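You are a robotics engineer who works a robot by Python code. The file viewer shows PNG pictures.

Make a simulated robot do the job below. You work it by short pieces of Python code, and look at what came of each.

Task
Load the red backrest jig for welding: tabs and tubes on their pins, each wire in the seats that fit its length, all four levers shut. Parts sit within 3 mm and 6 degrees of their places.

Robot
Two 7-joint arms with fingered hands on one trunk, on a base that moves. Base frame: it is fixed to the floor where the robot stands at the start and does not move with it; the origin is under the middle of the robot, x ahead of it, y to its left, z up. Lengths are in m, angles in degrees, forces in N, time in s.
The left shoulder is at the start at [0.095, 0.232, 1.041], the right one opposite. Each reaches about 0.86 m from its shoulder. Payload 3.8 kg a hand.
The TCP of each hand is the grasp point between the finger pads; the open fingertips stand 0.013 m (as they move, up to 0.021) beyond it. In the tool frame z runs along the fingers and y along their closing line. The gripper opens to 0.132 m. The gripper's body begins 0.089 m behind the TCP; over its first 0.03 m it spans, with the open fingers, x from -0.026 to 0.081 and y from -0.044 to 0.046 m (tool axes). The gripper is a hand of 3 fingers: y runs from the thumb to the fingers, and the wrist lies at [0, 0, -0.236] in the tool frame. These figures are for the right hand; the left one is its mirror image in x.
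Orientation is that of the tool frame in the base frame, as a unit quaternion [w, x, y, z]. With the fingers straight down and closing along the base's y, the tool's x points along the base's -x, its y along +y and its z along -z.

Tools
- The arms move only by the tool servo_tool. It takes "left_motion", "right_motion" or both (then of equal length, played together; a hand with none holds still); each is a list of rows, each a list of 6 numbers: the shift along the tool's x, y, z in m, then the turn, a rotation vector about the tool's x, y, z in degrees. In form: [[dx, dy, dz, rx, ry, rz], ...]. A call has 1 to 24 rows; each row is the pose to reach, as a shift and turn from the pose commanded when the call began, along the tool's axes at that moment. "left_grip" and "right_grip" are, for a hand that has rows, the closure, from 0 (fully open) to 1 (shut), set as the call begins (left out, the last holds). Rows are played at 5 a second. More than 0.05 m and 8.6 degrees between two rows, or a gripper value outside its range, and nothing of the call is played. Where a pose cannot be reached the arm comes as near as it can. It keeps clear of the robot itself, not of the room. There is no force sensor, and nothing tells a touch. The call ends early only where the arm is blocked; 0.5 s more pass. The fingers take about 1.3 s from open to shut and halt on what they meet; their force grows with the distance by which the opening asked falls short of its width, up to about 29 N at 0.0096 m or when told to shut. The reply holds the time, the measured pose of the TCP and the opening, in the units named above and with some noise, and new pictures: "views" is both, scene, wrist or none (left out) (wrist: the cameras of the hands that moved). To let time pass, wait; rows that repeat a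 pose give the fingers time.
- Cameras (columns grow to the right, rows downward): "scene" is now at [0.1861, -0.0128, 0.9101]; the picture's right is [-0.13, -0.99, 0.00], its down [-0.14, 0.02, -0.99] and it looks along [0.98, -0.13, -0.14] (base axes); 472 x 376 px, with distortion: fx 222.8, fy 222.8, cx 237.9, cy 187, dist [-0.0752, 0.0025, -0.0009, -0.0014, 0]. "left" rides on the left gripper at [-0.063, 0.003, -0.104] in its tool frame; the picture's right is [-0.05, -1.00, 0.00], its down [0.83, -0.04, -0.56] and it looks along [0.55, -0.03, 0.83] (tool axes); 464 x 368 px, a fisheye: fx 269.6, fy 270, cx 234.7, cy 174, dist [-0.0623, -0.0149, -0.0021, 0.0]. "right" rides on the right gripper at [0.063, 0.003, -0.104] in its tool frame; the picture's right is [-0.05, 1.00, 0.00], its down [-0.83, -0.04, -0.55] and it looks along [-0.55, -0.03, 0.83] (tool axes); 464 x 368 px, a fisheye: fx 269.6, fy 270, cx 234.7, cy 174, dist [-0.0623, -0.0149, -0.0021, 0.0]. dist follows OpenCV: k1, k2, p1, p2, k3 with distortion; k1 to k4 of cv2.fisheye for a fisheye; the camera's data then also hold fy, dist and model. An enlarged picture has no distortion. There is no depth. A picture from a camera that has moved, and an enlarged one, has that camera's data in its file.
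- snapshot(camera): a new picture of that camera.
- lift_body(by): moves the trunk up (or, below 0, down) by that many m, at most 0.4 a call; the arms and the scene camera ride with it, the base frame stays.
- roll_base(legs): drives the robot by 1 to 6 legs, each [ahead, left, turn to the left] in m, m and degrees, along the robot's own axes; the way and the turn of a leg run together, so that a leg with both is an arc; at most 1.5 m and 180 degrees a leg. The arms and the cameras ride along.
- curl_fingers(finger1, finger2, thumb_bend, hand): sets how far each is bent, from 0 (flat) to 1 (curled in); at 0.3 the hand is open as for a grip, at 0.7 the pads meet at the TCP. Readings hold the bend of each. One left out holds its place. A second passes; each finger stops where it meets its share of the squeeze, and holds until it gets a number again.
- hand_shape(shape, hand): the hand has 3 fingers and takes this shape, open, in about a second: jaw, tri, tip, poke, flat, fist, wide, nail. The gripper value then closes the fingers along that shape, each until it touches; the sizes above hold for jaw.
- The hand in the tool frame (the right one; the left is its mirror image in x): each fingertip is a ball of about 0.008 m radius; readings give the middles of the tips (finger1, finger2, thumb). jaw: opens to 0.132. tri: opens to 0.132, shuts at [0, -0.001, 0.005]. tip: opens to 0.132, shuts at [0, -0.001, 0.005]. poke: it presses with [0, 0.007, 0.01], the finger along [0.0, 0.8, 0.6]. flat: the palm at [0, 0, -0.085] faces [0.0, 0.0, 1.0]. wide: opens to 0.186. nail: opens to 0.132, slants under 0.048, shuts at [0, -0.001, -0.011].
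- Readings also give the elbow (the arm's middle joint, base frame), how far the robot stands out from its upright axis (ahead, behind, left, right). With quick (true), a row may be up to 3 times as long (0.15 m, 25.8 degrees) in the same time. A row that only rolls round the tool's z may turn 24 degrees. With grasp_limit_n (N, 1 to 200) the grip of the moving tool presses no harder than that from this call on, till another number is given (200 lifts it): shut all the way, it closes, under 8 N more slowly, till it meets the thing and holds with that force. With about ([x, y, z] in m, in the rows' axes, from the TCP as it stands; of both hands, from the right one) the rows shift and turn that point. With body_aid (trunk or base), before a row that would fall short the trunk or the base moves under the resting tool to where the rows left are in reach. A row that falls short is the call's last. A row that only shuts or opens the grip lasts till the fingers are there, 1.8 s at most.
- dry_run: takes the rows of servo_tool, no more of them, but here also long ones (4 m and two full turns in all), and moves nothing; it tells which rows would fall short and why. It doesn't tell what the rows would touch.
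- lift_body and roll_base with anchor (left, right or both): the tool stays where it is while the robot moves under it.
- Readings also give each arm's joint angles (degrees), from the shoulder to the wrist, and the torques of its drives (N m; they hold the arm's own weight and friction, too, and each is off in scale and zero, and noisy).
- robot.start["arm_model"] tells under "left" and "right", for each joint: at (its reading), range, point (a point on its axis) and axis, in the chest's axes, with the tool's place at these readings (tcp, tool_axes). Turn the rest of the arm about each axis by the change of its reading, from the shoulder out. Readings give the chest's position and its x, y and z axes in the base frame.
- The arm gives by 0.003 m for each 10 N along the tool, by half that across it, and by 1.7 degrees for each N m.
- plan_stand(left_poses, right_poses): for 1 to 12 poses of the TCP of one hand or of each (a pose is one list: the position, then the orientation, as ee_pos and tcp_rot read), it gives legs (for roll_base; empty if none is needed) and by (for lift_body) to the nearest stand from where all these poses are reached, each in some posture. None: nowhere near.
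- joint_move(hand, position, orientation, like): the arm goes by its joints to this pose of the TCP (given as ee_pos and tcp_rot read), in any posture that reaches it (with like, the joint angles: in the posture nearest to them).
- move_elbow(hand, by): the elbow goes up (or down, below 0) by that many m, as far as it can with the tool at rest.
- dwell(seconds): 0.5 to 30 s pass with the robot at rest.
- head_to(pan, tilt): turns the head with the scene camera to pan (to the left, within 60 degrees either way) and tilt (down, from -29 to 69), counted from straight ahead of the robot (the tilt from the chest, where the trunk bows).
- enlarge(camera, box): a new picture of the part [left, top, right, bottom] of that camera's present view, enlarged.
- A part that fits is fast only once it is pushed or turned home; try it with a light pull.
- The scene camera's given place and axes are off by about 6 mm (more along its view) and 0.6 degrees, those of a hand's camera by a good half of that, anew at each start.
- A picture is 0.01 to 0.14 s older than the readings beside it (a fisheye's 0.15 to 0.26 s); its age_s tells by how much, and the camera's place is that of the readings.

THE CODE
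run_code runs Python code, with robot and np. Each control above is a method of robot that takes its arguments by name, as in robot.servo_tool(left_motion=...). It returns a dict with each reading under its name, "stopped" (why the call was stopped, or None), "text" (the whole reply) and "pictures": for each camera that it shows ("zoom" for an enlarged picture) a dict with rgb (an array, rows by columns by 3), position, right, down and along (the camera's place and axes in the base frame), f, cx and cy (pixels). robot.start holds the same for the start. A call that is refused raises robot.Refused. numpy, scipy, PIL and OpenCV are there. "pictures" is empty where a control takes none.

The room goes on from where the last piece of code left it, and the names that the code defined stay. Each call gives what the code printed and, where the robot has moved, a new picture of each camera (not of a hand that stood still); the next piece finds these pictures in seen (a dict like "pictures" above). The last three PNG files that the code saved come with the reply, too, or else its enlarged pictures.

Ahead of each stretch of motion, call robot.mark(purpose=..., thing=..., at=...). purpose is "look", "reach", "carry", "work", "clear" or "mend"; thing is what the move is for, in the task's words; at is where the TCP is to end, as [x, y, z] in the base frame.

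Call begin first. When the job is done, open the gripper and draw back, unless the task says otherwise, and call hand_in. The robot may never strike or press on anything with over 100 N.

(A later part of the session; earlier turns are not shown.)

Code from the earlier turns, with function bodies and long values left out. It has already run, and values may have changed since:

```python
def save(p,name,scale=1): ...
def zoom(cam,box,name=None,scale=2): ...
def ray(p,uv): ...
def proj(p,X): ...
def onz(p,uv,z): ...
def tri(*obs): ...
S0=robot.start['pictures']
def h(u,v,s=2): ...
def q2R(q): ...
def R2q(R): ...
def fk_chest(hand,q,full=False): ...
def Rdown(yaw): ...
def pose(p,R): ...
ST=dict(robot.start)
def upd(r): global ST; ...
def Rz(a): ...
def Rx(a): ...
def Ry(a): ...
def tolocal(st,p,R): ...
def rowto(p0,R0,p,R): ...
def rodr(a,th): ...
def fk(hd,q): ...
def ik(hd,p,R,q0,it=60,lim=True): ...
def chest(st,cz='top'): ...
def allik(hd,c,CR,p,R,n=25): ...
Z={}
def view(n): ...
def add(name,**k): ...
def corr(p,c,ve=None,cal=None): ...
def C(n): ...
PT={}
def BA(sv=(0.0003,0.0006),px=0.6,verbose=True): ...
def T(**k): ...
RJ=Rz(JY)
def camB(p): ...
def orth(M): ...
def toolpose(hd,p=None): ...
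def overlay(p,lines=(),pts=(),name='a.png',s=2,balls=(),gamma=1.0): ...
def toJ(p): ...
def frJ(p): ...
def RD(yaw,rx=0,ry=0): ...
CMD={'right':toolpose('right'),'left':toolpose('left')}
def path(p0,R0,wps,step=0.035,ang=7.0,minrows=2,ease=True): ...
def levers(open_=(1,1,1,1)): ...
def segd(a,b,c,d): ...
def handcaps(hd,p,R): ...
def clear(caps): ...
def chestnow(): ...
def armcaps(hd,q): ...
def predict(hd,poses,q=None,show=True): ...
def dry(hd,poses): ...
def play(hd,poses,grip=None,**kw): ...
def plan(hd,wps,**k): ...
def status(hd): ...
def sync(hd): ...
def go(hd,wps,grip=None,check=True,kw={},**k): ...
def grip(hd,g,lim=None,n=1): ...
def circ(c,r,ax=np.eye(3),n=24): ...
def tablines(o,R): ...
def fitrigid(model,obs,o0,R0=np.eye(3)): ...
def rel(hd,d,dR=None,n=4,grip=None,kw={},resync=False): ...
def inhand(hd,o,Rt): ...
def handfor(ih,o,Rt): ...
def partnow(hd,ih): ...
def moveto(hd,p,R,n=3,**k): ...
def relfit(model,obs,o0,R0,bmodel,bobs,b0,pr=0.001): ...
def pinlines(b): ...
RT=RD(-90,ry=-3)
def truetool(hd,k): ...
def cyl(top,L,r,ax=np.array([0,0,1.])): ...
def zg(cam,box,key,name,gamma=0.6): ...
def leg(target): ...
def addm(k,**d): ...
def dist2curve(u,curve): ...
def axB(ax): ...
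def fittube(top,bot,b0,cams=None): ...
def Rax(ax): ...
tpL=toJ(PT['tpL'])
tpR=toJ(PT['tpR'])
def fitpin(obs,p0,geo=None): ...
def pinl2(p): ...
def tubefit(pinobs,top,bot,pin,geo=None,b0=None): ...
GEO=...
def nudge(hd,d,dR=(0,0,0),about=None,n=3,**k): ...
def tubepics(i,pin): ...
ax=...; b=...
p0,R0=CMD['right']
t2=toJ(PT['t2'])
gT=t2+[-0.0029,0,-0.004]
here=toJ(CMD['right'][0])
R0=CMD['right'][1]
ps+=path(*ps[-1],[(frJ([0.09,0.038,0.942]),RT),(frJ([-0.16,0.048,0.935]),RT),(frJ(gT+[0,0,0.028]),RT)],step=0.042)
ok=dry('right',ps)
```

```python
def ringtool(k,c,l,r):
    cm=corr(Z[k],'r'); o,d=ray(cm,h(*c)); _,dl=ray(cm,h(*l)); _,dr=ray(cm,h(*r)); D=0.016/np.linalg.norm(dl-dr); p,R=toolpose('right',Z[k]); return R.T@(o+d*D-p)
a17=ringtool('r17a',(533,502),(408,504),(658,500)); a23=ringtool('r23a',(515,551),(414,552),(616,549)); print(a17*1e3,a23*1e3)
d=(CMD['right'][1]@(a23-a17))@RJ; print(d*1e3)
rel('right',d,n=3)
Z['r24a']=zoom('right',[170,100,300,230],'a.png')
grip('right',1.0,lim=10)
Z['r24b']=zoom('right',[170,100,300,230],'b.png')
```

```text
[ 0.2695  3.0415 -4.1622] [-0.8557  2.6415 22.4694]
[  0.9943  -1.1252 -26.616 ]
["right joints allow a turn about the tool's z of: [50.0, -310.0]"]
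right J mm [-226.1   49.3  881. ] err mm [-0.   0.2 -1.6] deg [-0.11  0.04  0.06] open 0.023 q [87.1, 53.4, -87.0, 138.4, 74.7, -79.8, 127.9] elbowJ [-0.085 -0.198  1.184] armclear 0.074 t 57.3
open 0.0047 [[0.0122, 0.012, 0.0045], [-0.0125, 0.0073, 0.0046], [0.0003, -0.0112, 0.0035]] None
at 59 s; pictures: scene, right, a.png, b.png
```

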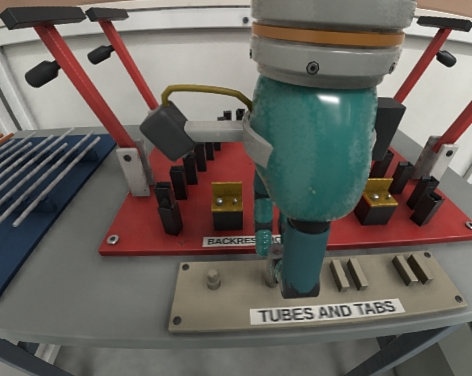

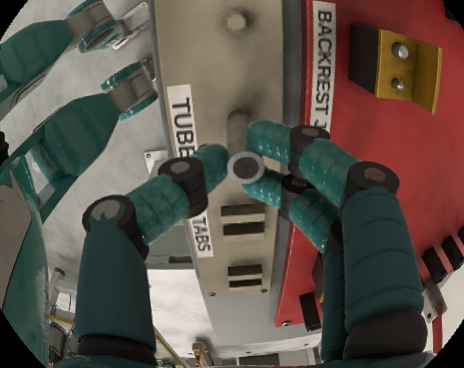

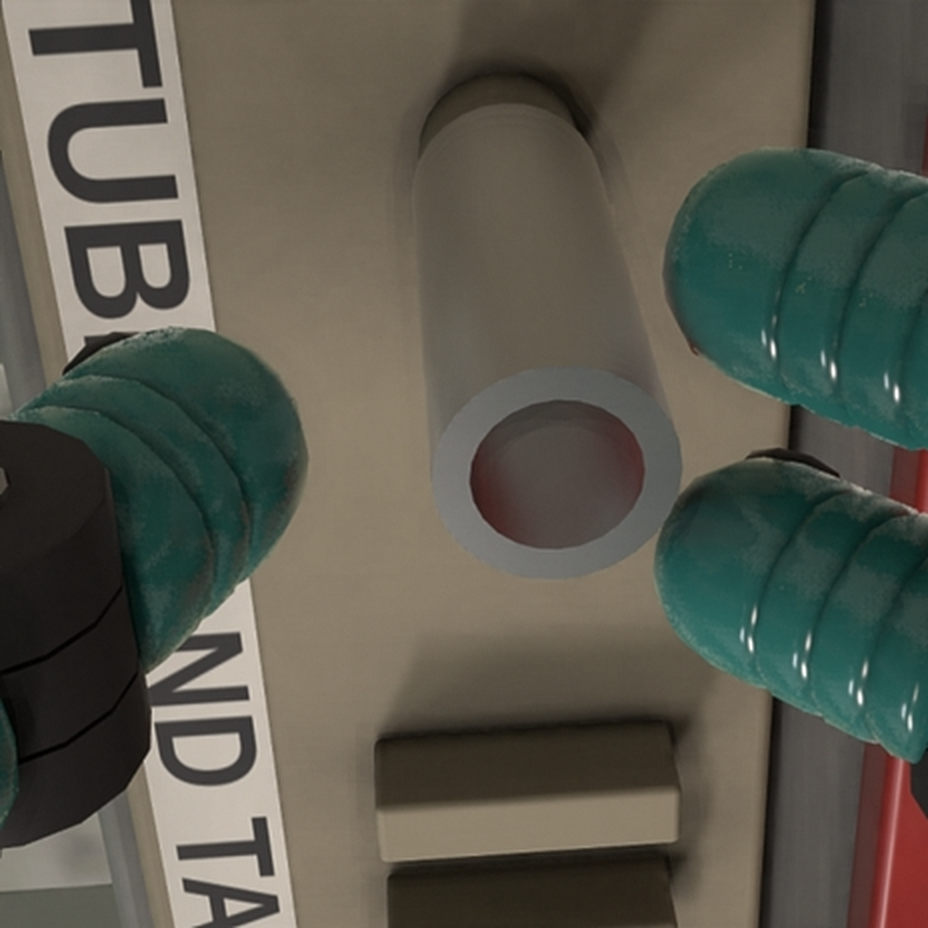

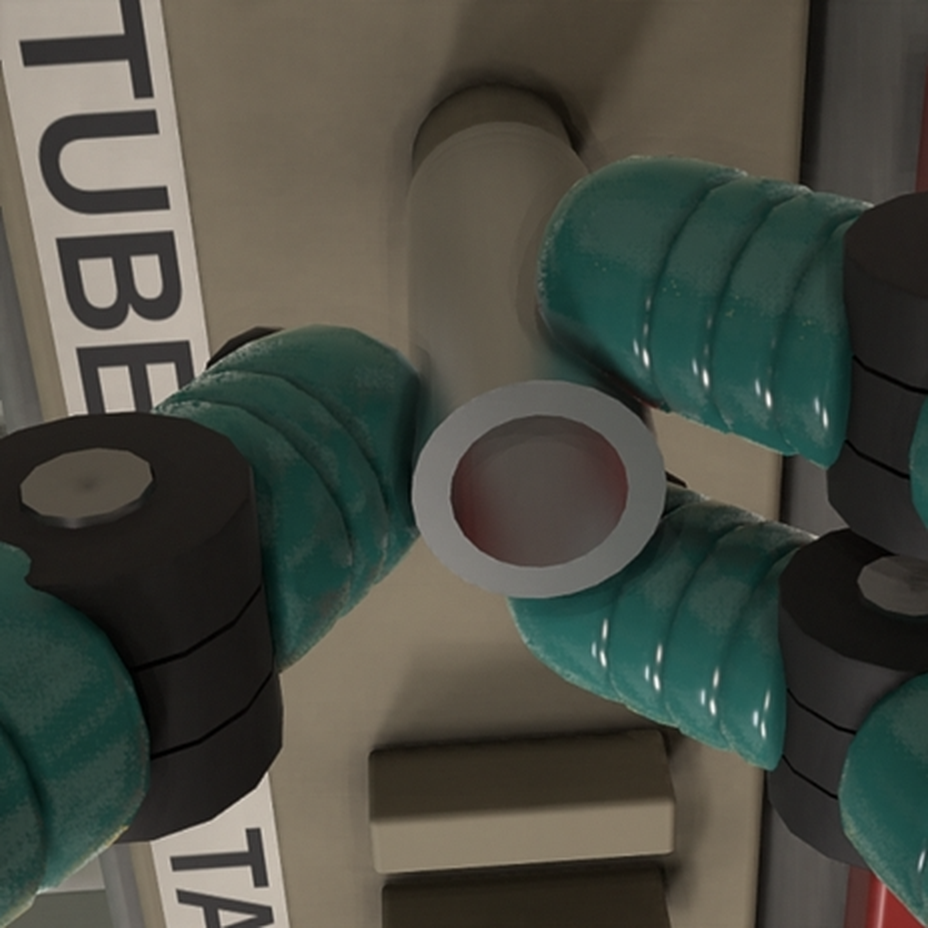

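```python
a21=ringtool('r21b',(542,653),(419,655),(664,650)); a24=ringtool('r24b',(539,489),(412,491),(666,487)); print(a21*1e3,a24*1e3)
dih=(CMD['right'][1]@(a24-a21))@RJ; print(dih*1e3)
tgt=np.array([0.1377,0.0366,0.9176+0.0075+0.004])+(tpR-tpL)-dih
robot.mark(purpose='carry',thing='tube to the right far pin',at=list(frJ(tgt-[0,0,0.031])))
here=toJ(CMD['right'][0]); R0=CMD['right'][1]
ps=[(frJ(here+[0,0,dz]),R0) for dz in (0.005,0.013,0.025)]
ps+=path(*ps[-1],[(frJ([-0.215,0.047,0.945]),R0),(frJ([-0.15,0.033,0.952]),R0),(frJ(tgt+[-0.035,0.008,0.018]),R0),(frJ(tgt),R0)],step=0.04)
ok=dry('right',ps); predict('right',ps)
if ok: play('right',ps); tubepics(25,tpR)
```

```text
[-0.0398  3.7107 -4.2941] [ 1.9159  3.4299 -5.2378]
[-0.3298  1.9557  0.9278]
15 rows: every row is in reach
pred err 0.0001 armclear 0.077 handclear 0.133 q [ 88.  62. -81.  69.  95. -79.  49.] elbowJ [-0.093 -0.237  1.207]
["right joints allow a turn about the tool's z of: [120.0, -220.0]"]
right J mm [136.9 -38.4 929.4] err mm [-0.7 -1.1  0.8] deg [-0.14  0.18  0.17] open 0.0048 q [87.5, 61.9, -80.1, 69.2, 95.0, -79.8, 48.6] elbowJ [-0.092 -0.239  1.206] armclear 0.077 t 62.3
at 62 s; pictures: scene, right, a.png, b.png, c.png
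```

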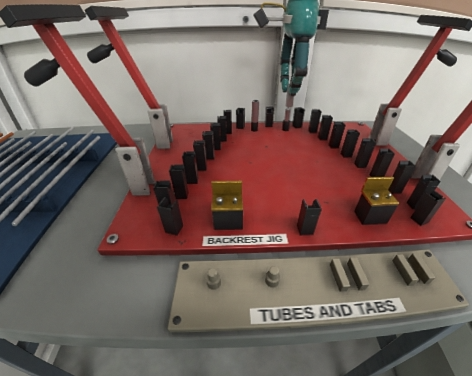

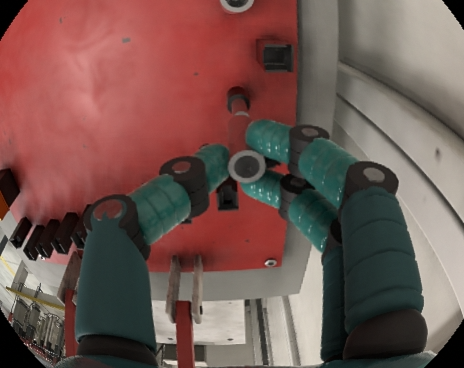

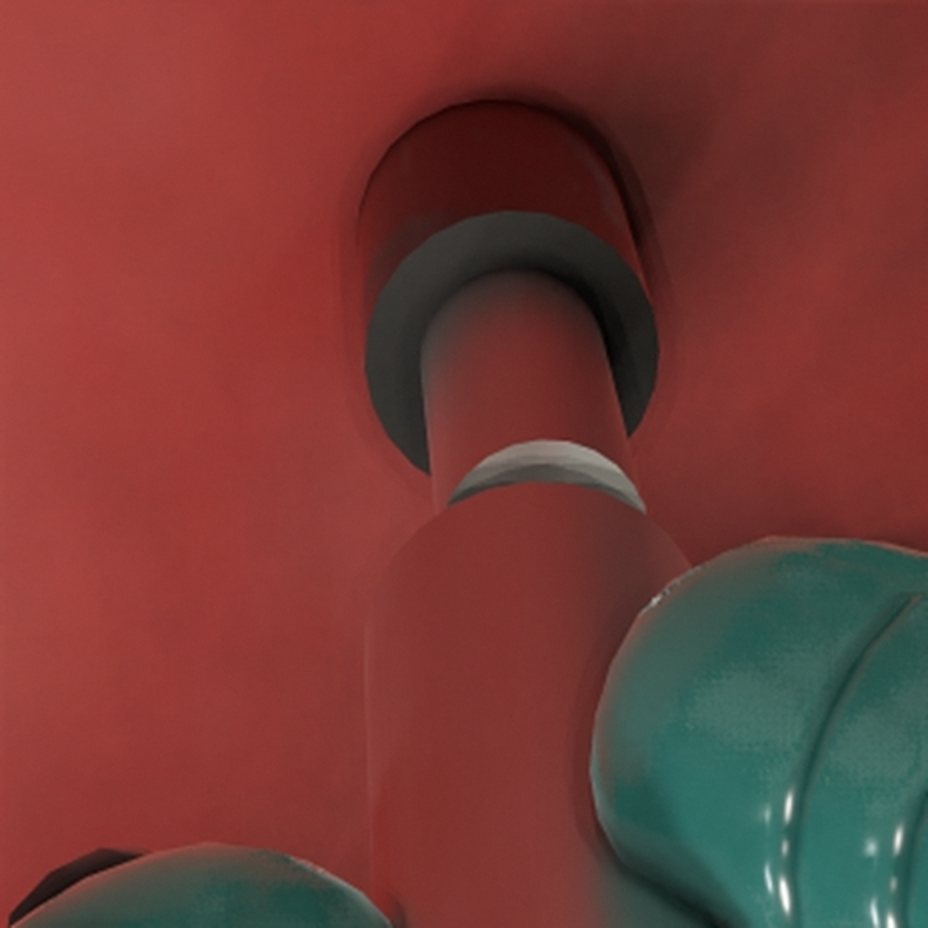

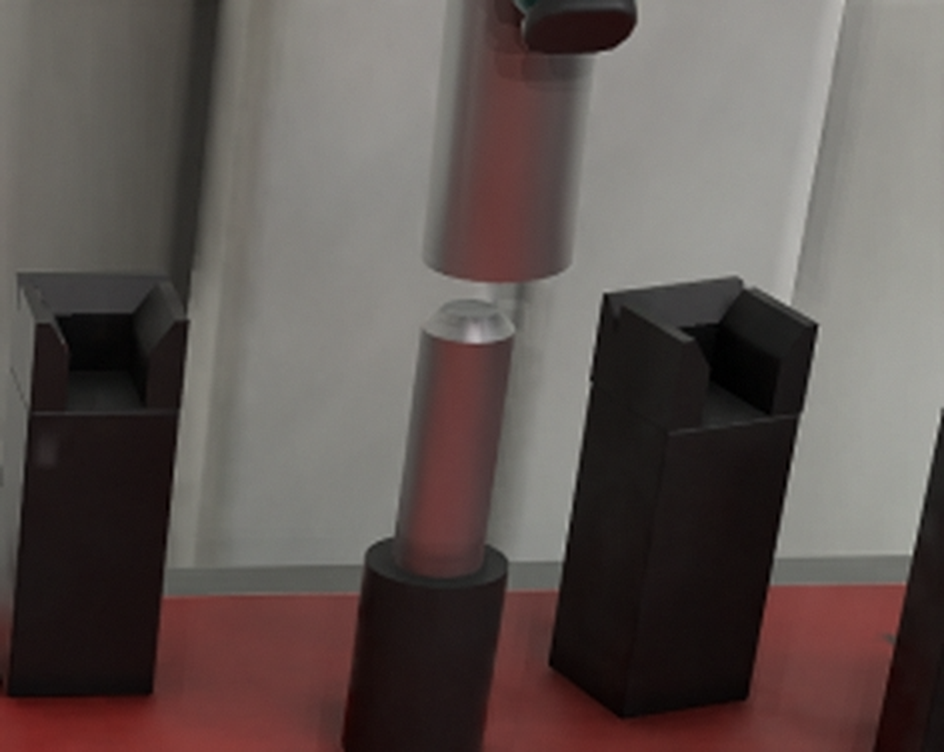

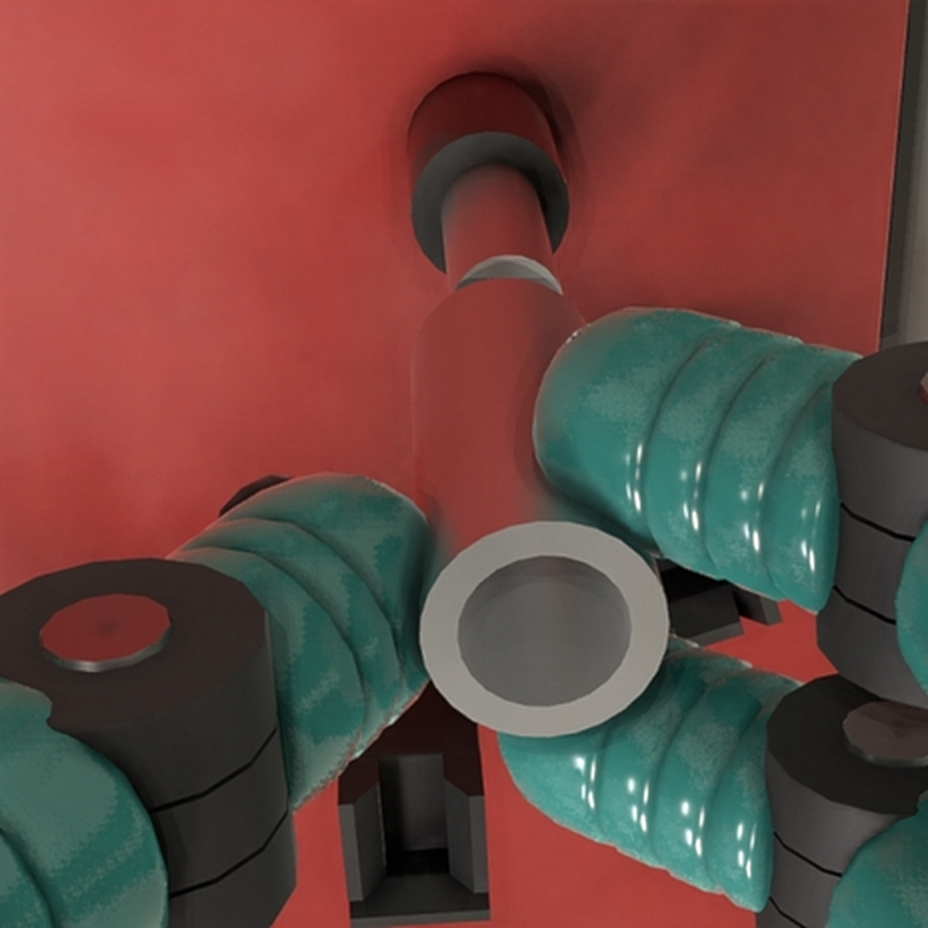

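```python
b,ax,_=tubefit(dict(cham={'r25a':[(550,439),(470,470),(630,478)],'s25a':[(421,328),(516,330),(468,344)]},post={'r25a':[(365,360),(659,350),(512,210)],'s25a':[(365,560),(508,566),(436,588)]},base={'r25a':[(421,365)]}),
 {'r25b':[(419,630),(669,627),(544,520),(544,737)]},{'r25a':[(540,481),(364,650),(410,537),(675,545)],'s25a':[(423,254),(572,258),(497,283)]},tpR,geo=GEO)
overlay(C('r25a'),cyl(b+ax*.045,0.045,0.008,ax)+pinl2(tpR),name='a.png');overlay(C('s25a'),cyl(b+ax*.045,0.045,0.008,ax)+pinl2(tpR),name='b.png');
```

```text
tube-pin mm [-1.04 -2.11  5.44] lean [-0.5  1.8] geo [ 4.97  8.03 28.11  2.5 ] res [-0.2  0.7 -0.2 -0.4  1.2 -0.4 -0.7 -0.2  0.5 -0.4 -0.6  0.5 -0.4  0.3  0.4  0.4  0.5  0.1 -0.4 -0.2 -0.7 -0.3 -1.6 -0.1  0.1 -0.2  0.1 -0.1 -2.8 -0.3 -0.6
 -0.4  0.2 -0.5]
at 62 s; pictures: a.png, b.png
```

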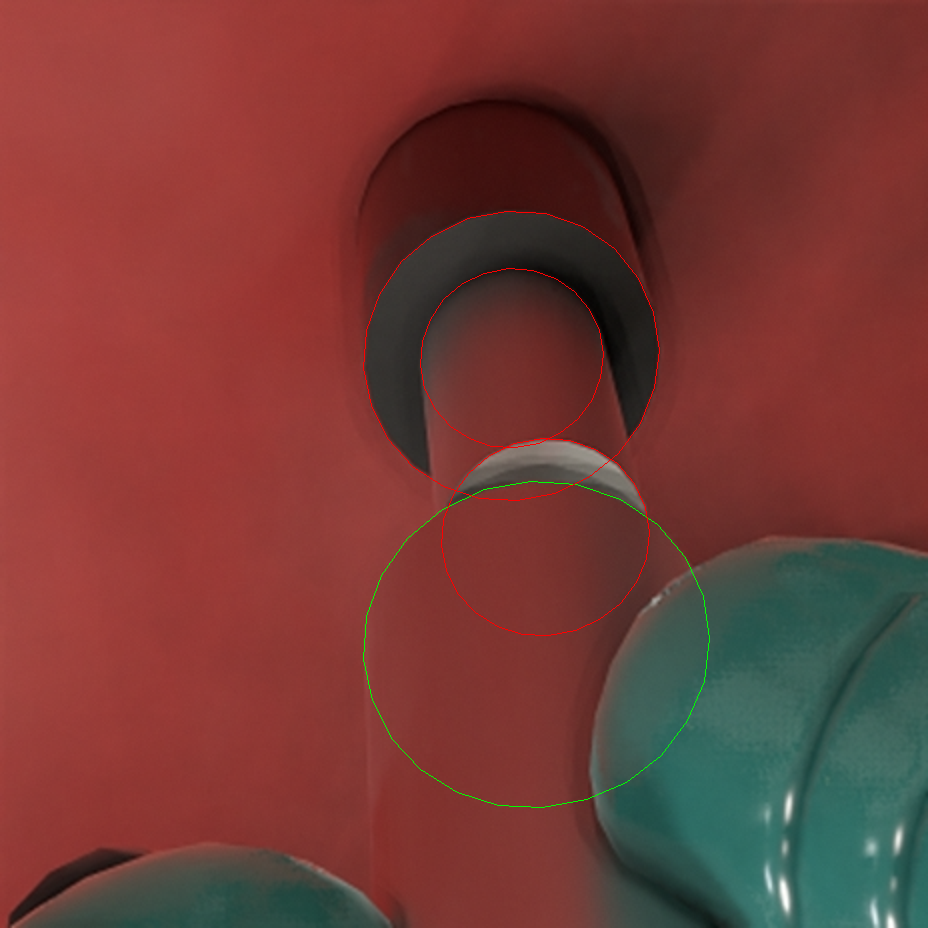

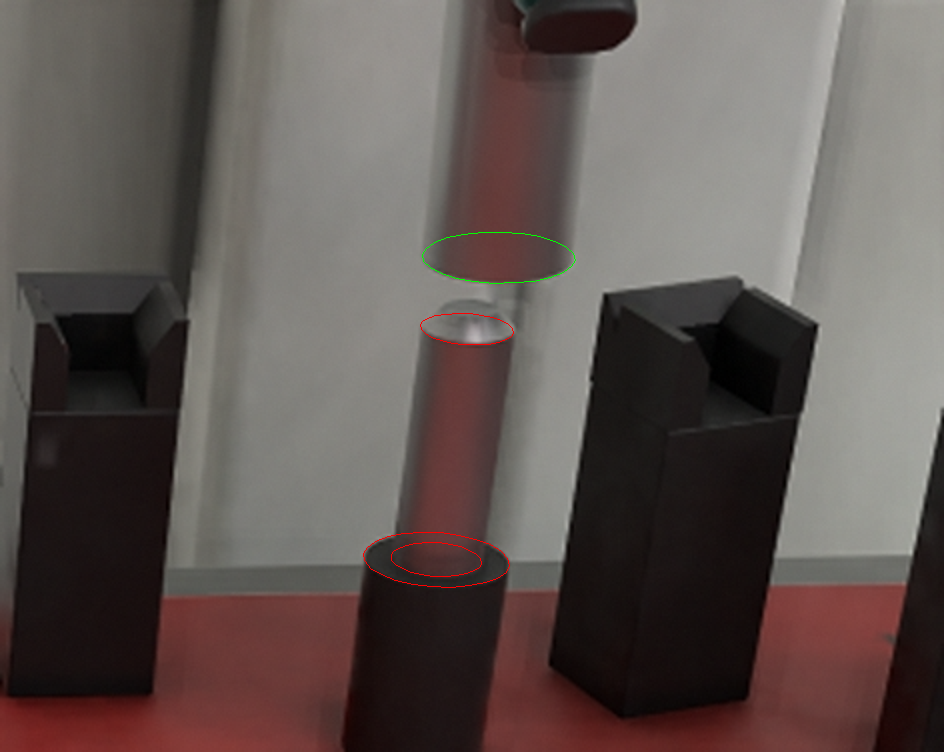

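```python
nudge('right',[0.3,1.2,-4.0],dR=(1.6,0.5,0),about=[0.003,0.001,-0.0415])
tubepics(26,tpR)
```

```text
["right joints allow a turn about the tool's z of: [120.0, -220.0]"]
right J mm [137.2 -37.6 924.6] err mm [-1.1 -0.3  0. ] deg [-0.04 -0.    0.11] open 0.0048 q [86.6, 62.0, -79.4, 68.6, 95.8, -78.7, 47.6] elbowJ [-0.094 -0.241  1.201] armclear 0.073 t 63.1
at 63 s; pictures: scene, right, a.png, b.png, c.png
```

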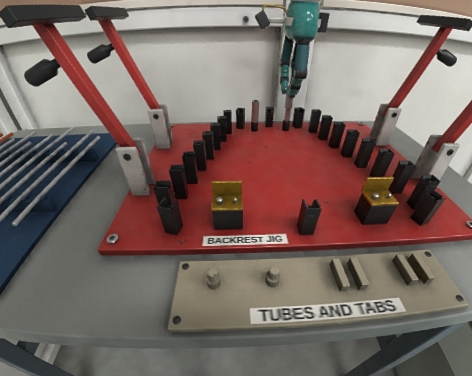

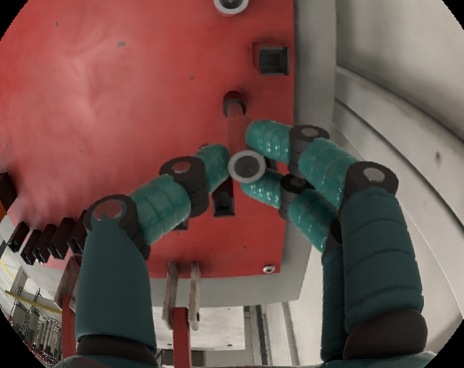

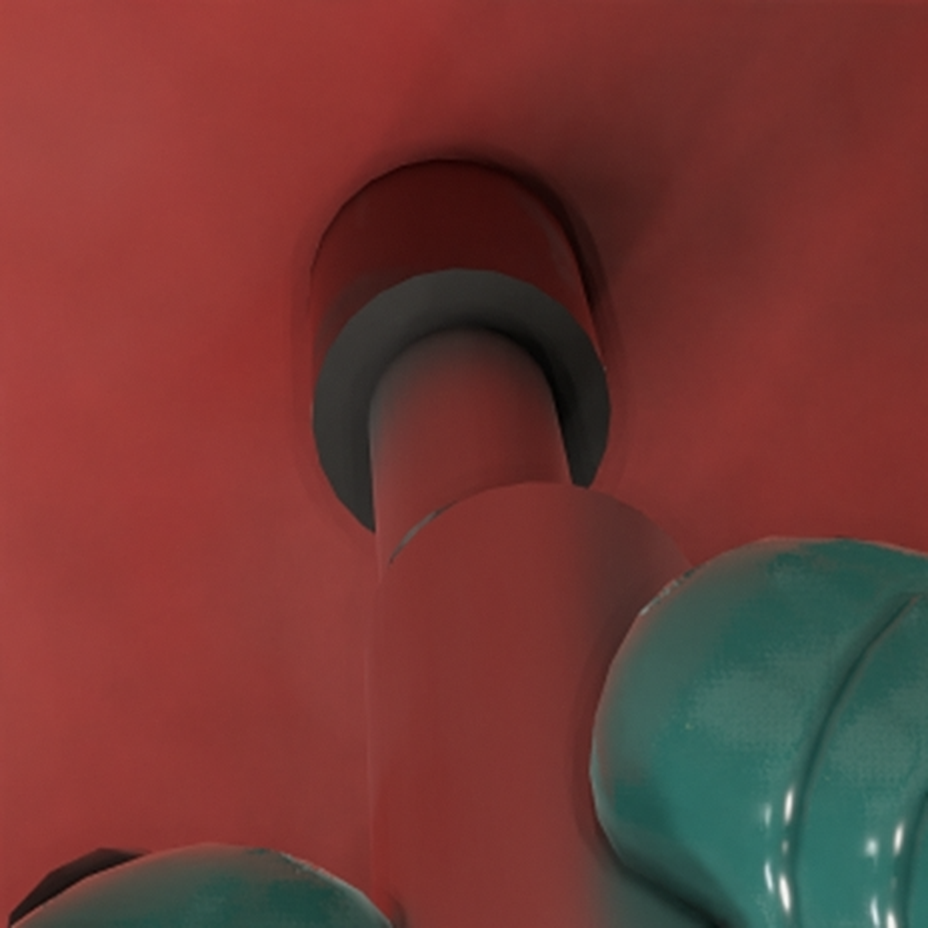

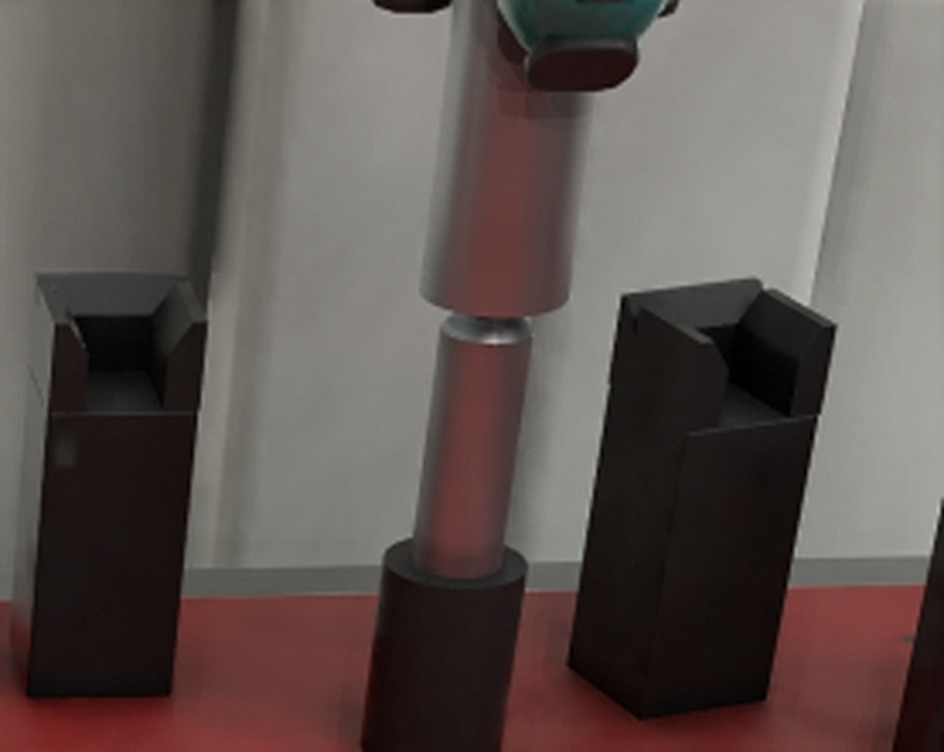

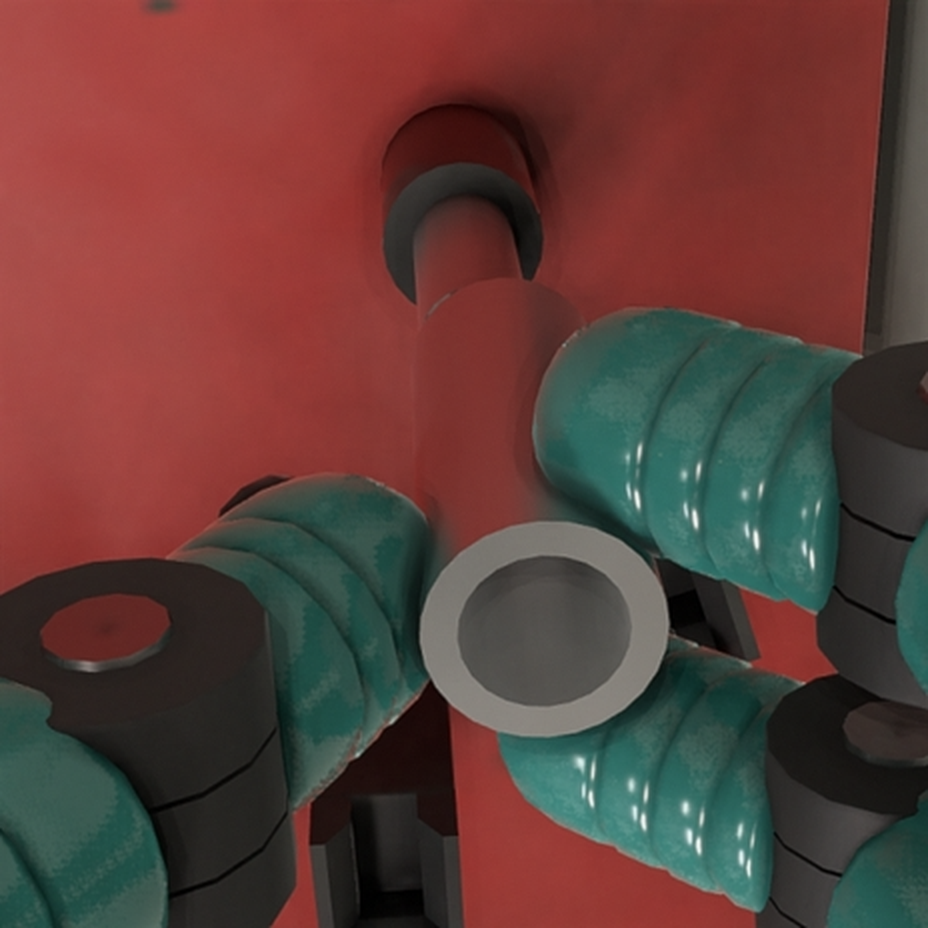

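```python
b,ax,_=tubefit(dict(cham={'r26a':[(392,560),(415,525),(440,509)],'s26a':[(439,329),(533,331),(486,345)]},post={'r26a':[(313,415),(611,405),(462,268)],'s26a':[(383,561),(527,567),(455,589)]},base={'r26a':[(370,420)]}),
 {'r26b':[(419,630),(669,627),(544,520),(544,737)]},{'r26a':[(540,481),(366,650),(412,537),(676,545)],'s26a':[(420,289),(569,294),(494,318)]},tpR,geo=GEO)
e=(b-tpR)*1e3
p0,R0=CMD['right']
if np.abs(e[:2]).max()<2.2:
    play('right',[(p0+RJ@np.array([-0.85*e[0],-0.85*e[1],dz])*1e-3,R0) for dz in (-0.2,-1.8,-3.6,-6)])
    tubepics(27,tpR); print(ST['right_joint torques'],ST['right_fingertips'])
```

```text
tube-pin mm [ 2.14 -1.32  0.73] lean [-0.3  0.1] geo [ 4.96  8.03 28.12  2.49] res [-1.1  0.1 -0.3 -0.4  0.9 -0.3 -0.2 -1.2  1.8 -0.5 -0.   0.4  0.2  0.3  0.3  0.4  0.5  0.1 -0.5 -0.3 -1.   0.7 -1.2 -0.1 -0.3  0.1  0.2 -0.2 -0.8 -1.2 -0.6
 -0.2  0.  -0.5]
["right joints allow a turn about the tool's z of: [120.0, -220.0]"]
right J mm [135.3 -36.5 918.4] err mm [-1.2 -0.3 -0.1] deg [-0.27 -0.12  0.1 ] open 0.0055 q [86.0, 61.8, -79.5, 69.1, 95.4, -78.1, 48.2] elbowJ [-0.095 -0.239  1.199] armclear 0.070 t 64.2
[15.84, 5.08, 6.78, -1.21, 0.17, 0.12, -0.03] [[0.0122, 0.012, 0.0045], [-0.0126, 0.0095, 0.0047], [0.0004, -0.0102, 0.002]]
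at 64 s; pictures: scene, right, a.png, b.png, c.png
```

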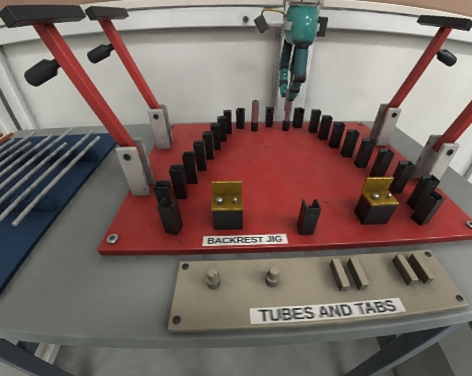

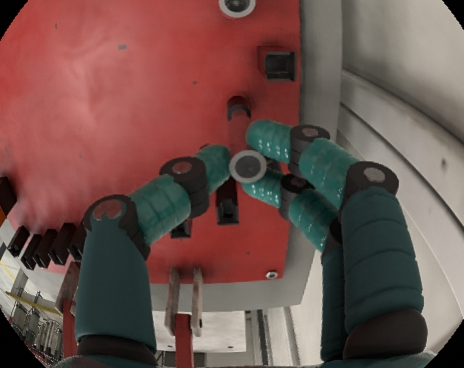

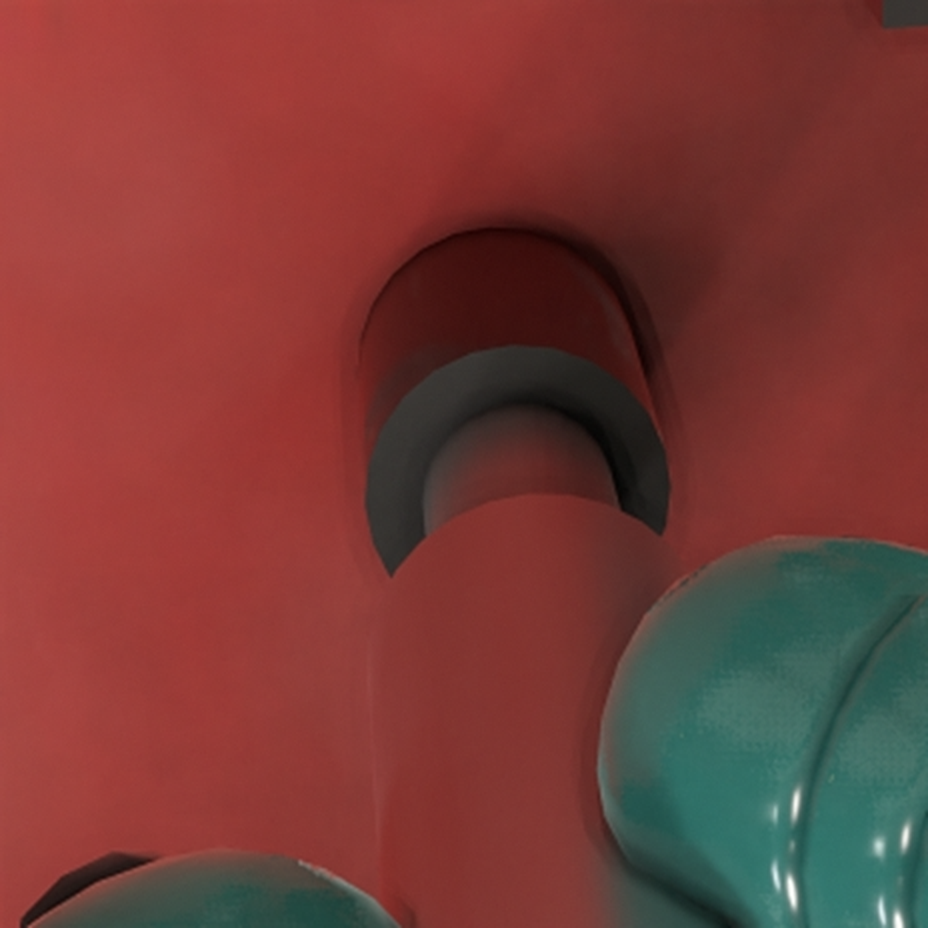

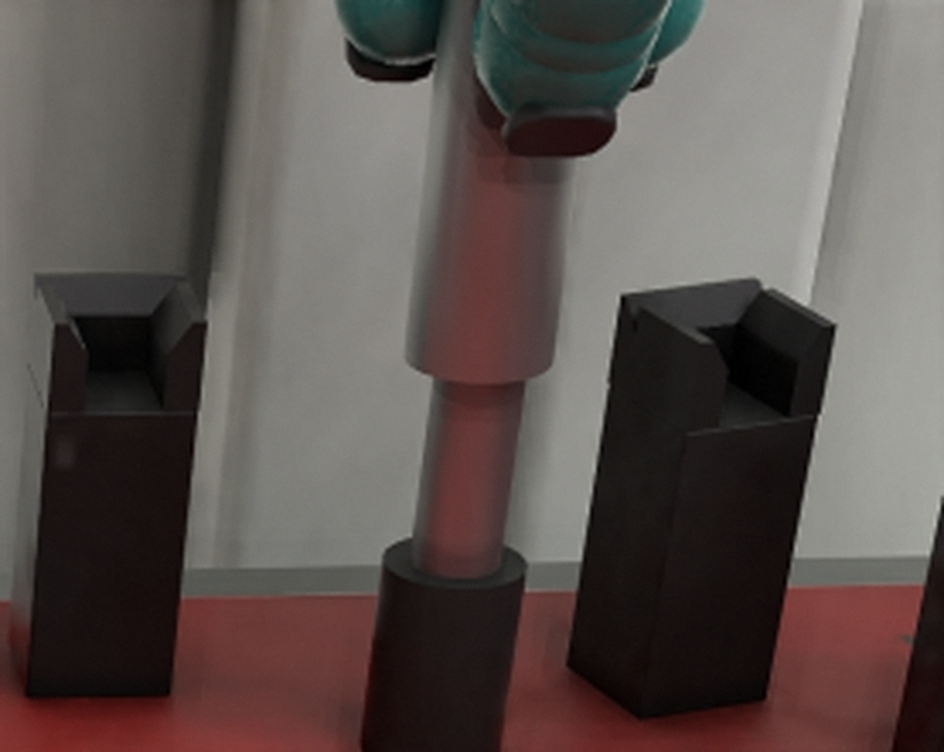

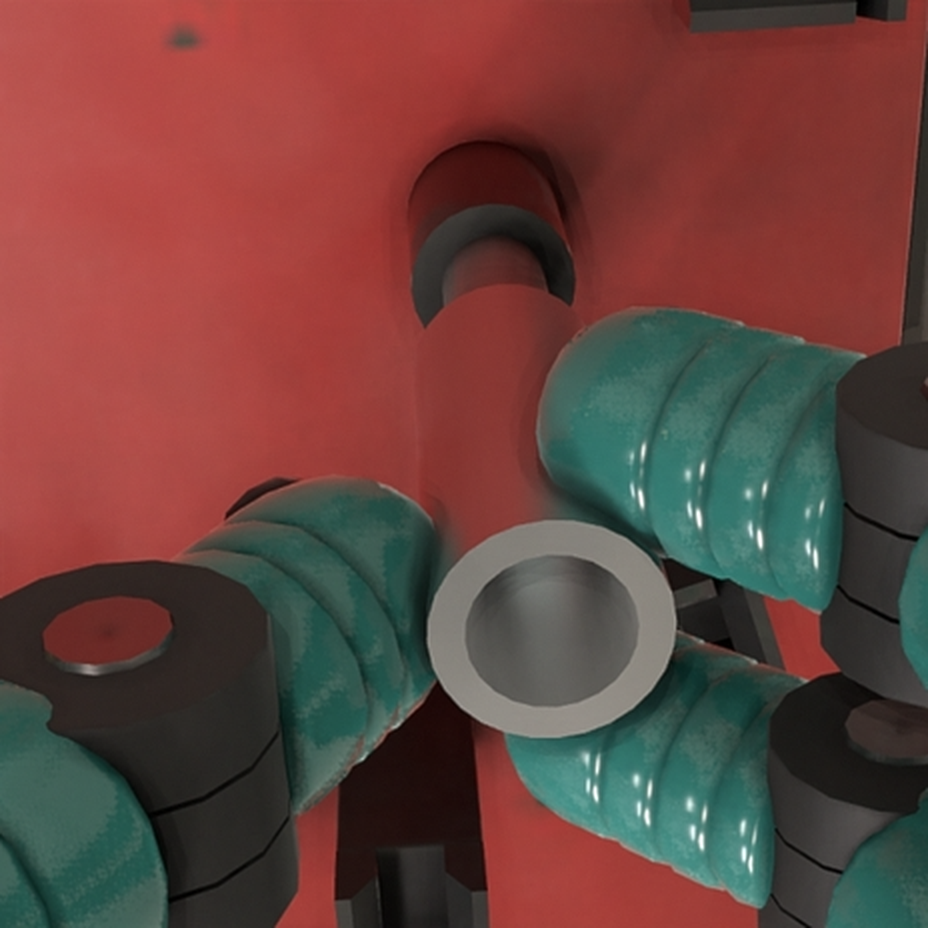

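```python
p0,R0=CMD['right']
play('right',[(p0+RJ@np.array(d)*1e-3,R0) for d in [(0.5,-0.4,-5),(0.6,-0.5,-13),(0.6,-0.5,-20.3)]])
robot.mark(purpose='clear',thing='tube on the right pin',at=list(CMD['right'][0]+[0,0,0.03]))
grip('right',0.82)
Z['r28']=robot.snapshot(camera='right')['pictures']['right']
zg('scene',[225,95,325,140],'s28a','a.png')
for nm,k in dict(s2a=dict(r18b=(80,249),s18b=(470,179)),s2b=dict(r18b=(196,241),s18b=(480,145)),s2c=dict(r18b=(80,411),s18b=(567,164)),s2d=dict(r18b=(188,402),s18b=(571,131)),
   s3a=dict(r18b=(340,341),s18b=(552,88)),s3b=dict(r18b=(452,334),s18b=(558,61)),s3c=dict(r18b=(325,489),s18b=(638,77)),s3d=dict(r18b=(428,481),s18b=(641,48))).items():
    X,e=T(**k); print(nm,(toJ(X)*1e3).round(1),e)
```

```text
["right joints allow a turn about the tool's z of: [120.0, -220.0]"]
right J mm [135.3 -37.4 898. ] err mm [-1.8 -0.7 -0.3] deg [-0.13 -0.07  0.1 ] open 0.0055 q [84.0, 61.2, -79.5, 68.9, 94.5, -76.2, 48.1] elbowJ [-0.09  -0.238  1.189] armclear 0.060 t 65.3
open 0.0238 [[0.0115, 0.0207, 0.0048], [-0.0116, 0.0203, 0.0044], [-0.0003, -0.0205, 0.0035]] None
s2a [-60.7 161.1 884.6] [0.0004, 0.0004]
s2b [-45.4 161.2 884.2] [0.0005, 0.0005]
s2c [-60.6 144.2 884. ] [0.0004, 0.0004]
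s2d [-45.4 144.6 883.8] [0.0003, 0.0003]
s3a [-24.9 149.8 884.8] [0.0006, 0.0006]
s3b [ -9.1 150.  884. ] [0.0004, 0.0004]
s3c [-24.3 133.2 883.9] [0.0003, 0.0003]
s3d [ -9.  133.3 883.9] [0.0003, 0.0003]
at 67 s; pictures: scene, right, a.png
```

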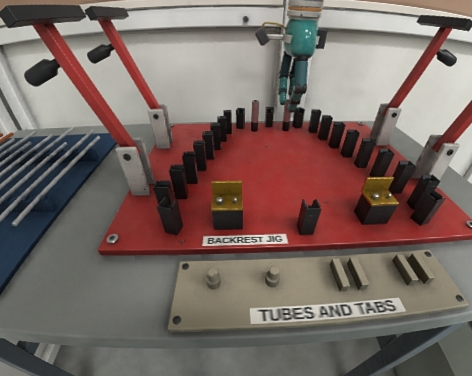

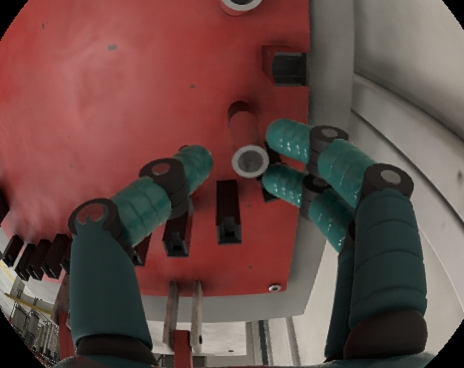

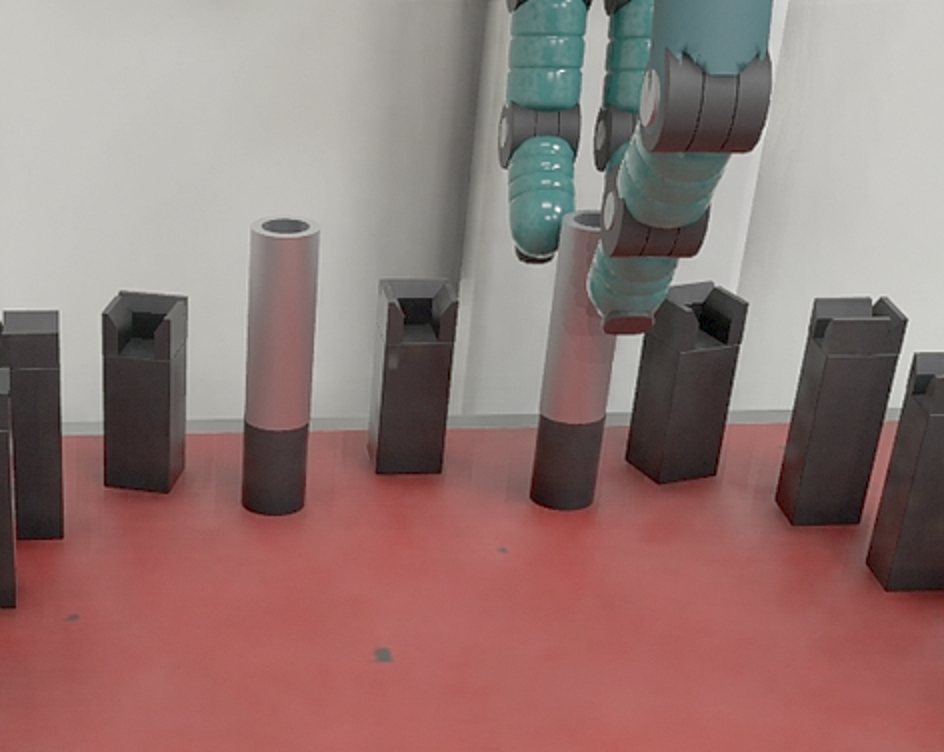

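```python
c0=corr(S0['right'],'r'); print('wall',onz(c0,h(1060,232,3),0),onz(c0,h(1025,450,3),0),onz(c0,h(1078,50,3),0))
XS=[-0.1252+0.0360*i for i in range(8)]
LS=[0.358-0.02275*i for i in range(8)]; print(np.round(LS,4))
def seatlines(end,dirn,w,ztop,zfl,hw,Lb=0.0165,wall=0.0055):
    """end: wire end (x,y); dirn: outward unit vector"""
    d=np.array([*dirn,0.]);n=np.array([-d[1],d[0],0]);e=np.array([*end,0.]);P=lambda a,b,z:e+a*d+b*n+[0,0,z]
    o=wall;i=wall-Lb
    return [frJ(np.array([P(o,-hw,ztop),P(o,hw,ztop),P(i,hw,ztop),P(i,-hw,ztop),P(o,-hw,ztop)])),(frJ(np.array([P(i,w,zfl),P(i,-w,zfl)])),'yellow')]
def allseats():
    L=[]
    for x,l in zip(XS,LS):
        for s in(1,-1): L+=seatlines((x,s*l/2),(0,s),0.0035,0.8842,0.8752,0.0076,wall=0.0049)
    return L
for k,nm in(('r18c','a.png'),('r18d','b.png'),('s18c','c.png')): overlay(C(k),allseats(),name=nm,gamma=.6)
Z['r28a']=zoom('right',[240,25,330,115])
```

```text
wall [0.4812 0.455  0.    ] [0.8869 0.4353 0.    ] [0.1612 0.4798 0.    ]
[0.358  0.3352 0.3125 0.2897 0.267  0.2442 0.2215 0.1987]
at 67 s; pictures: a.png, b.png, c.png
```

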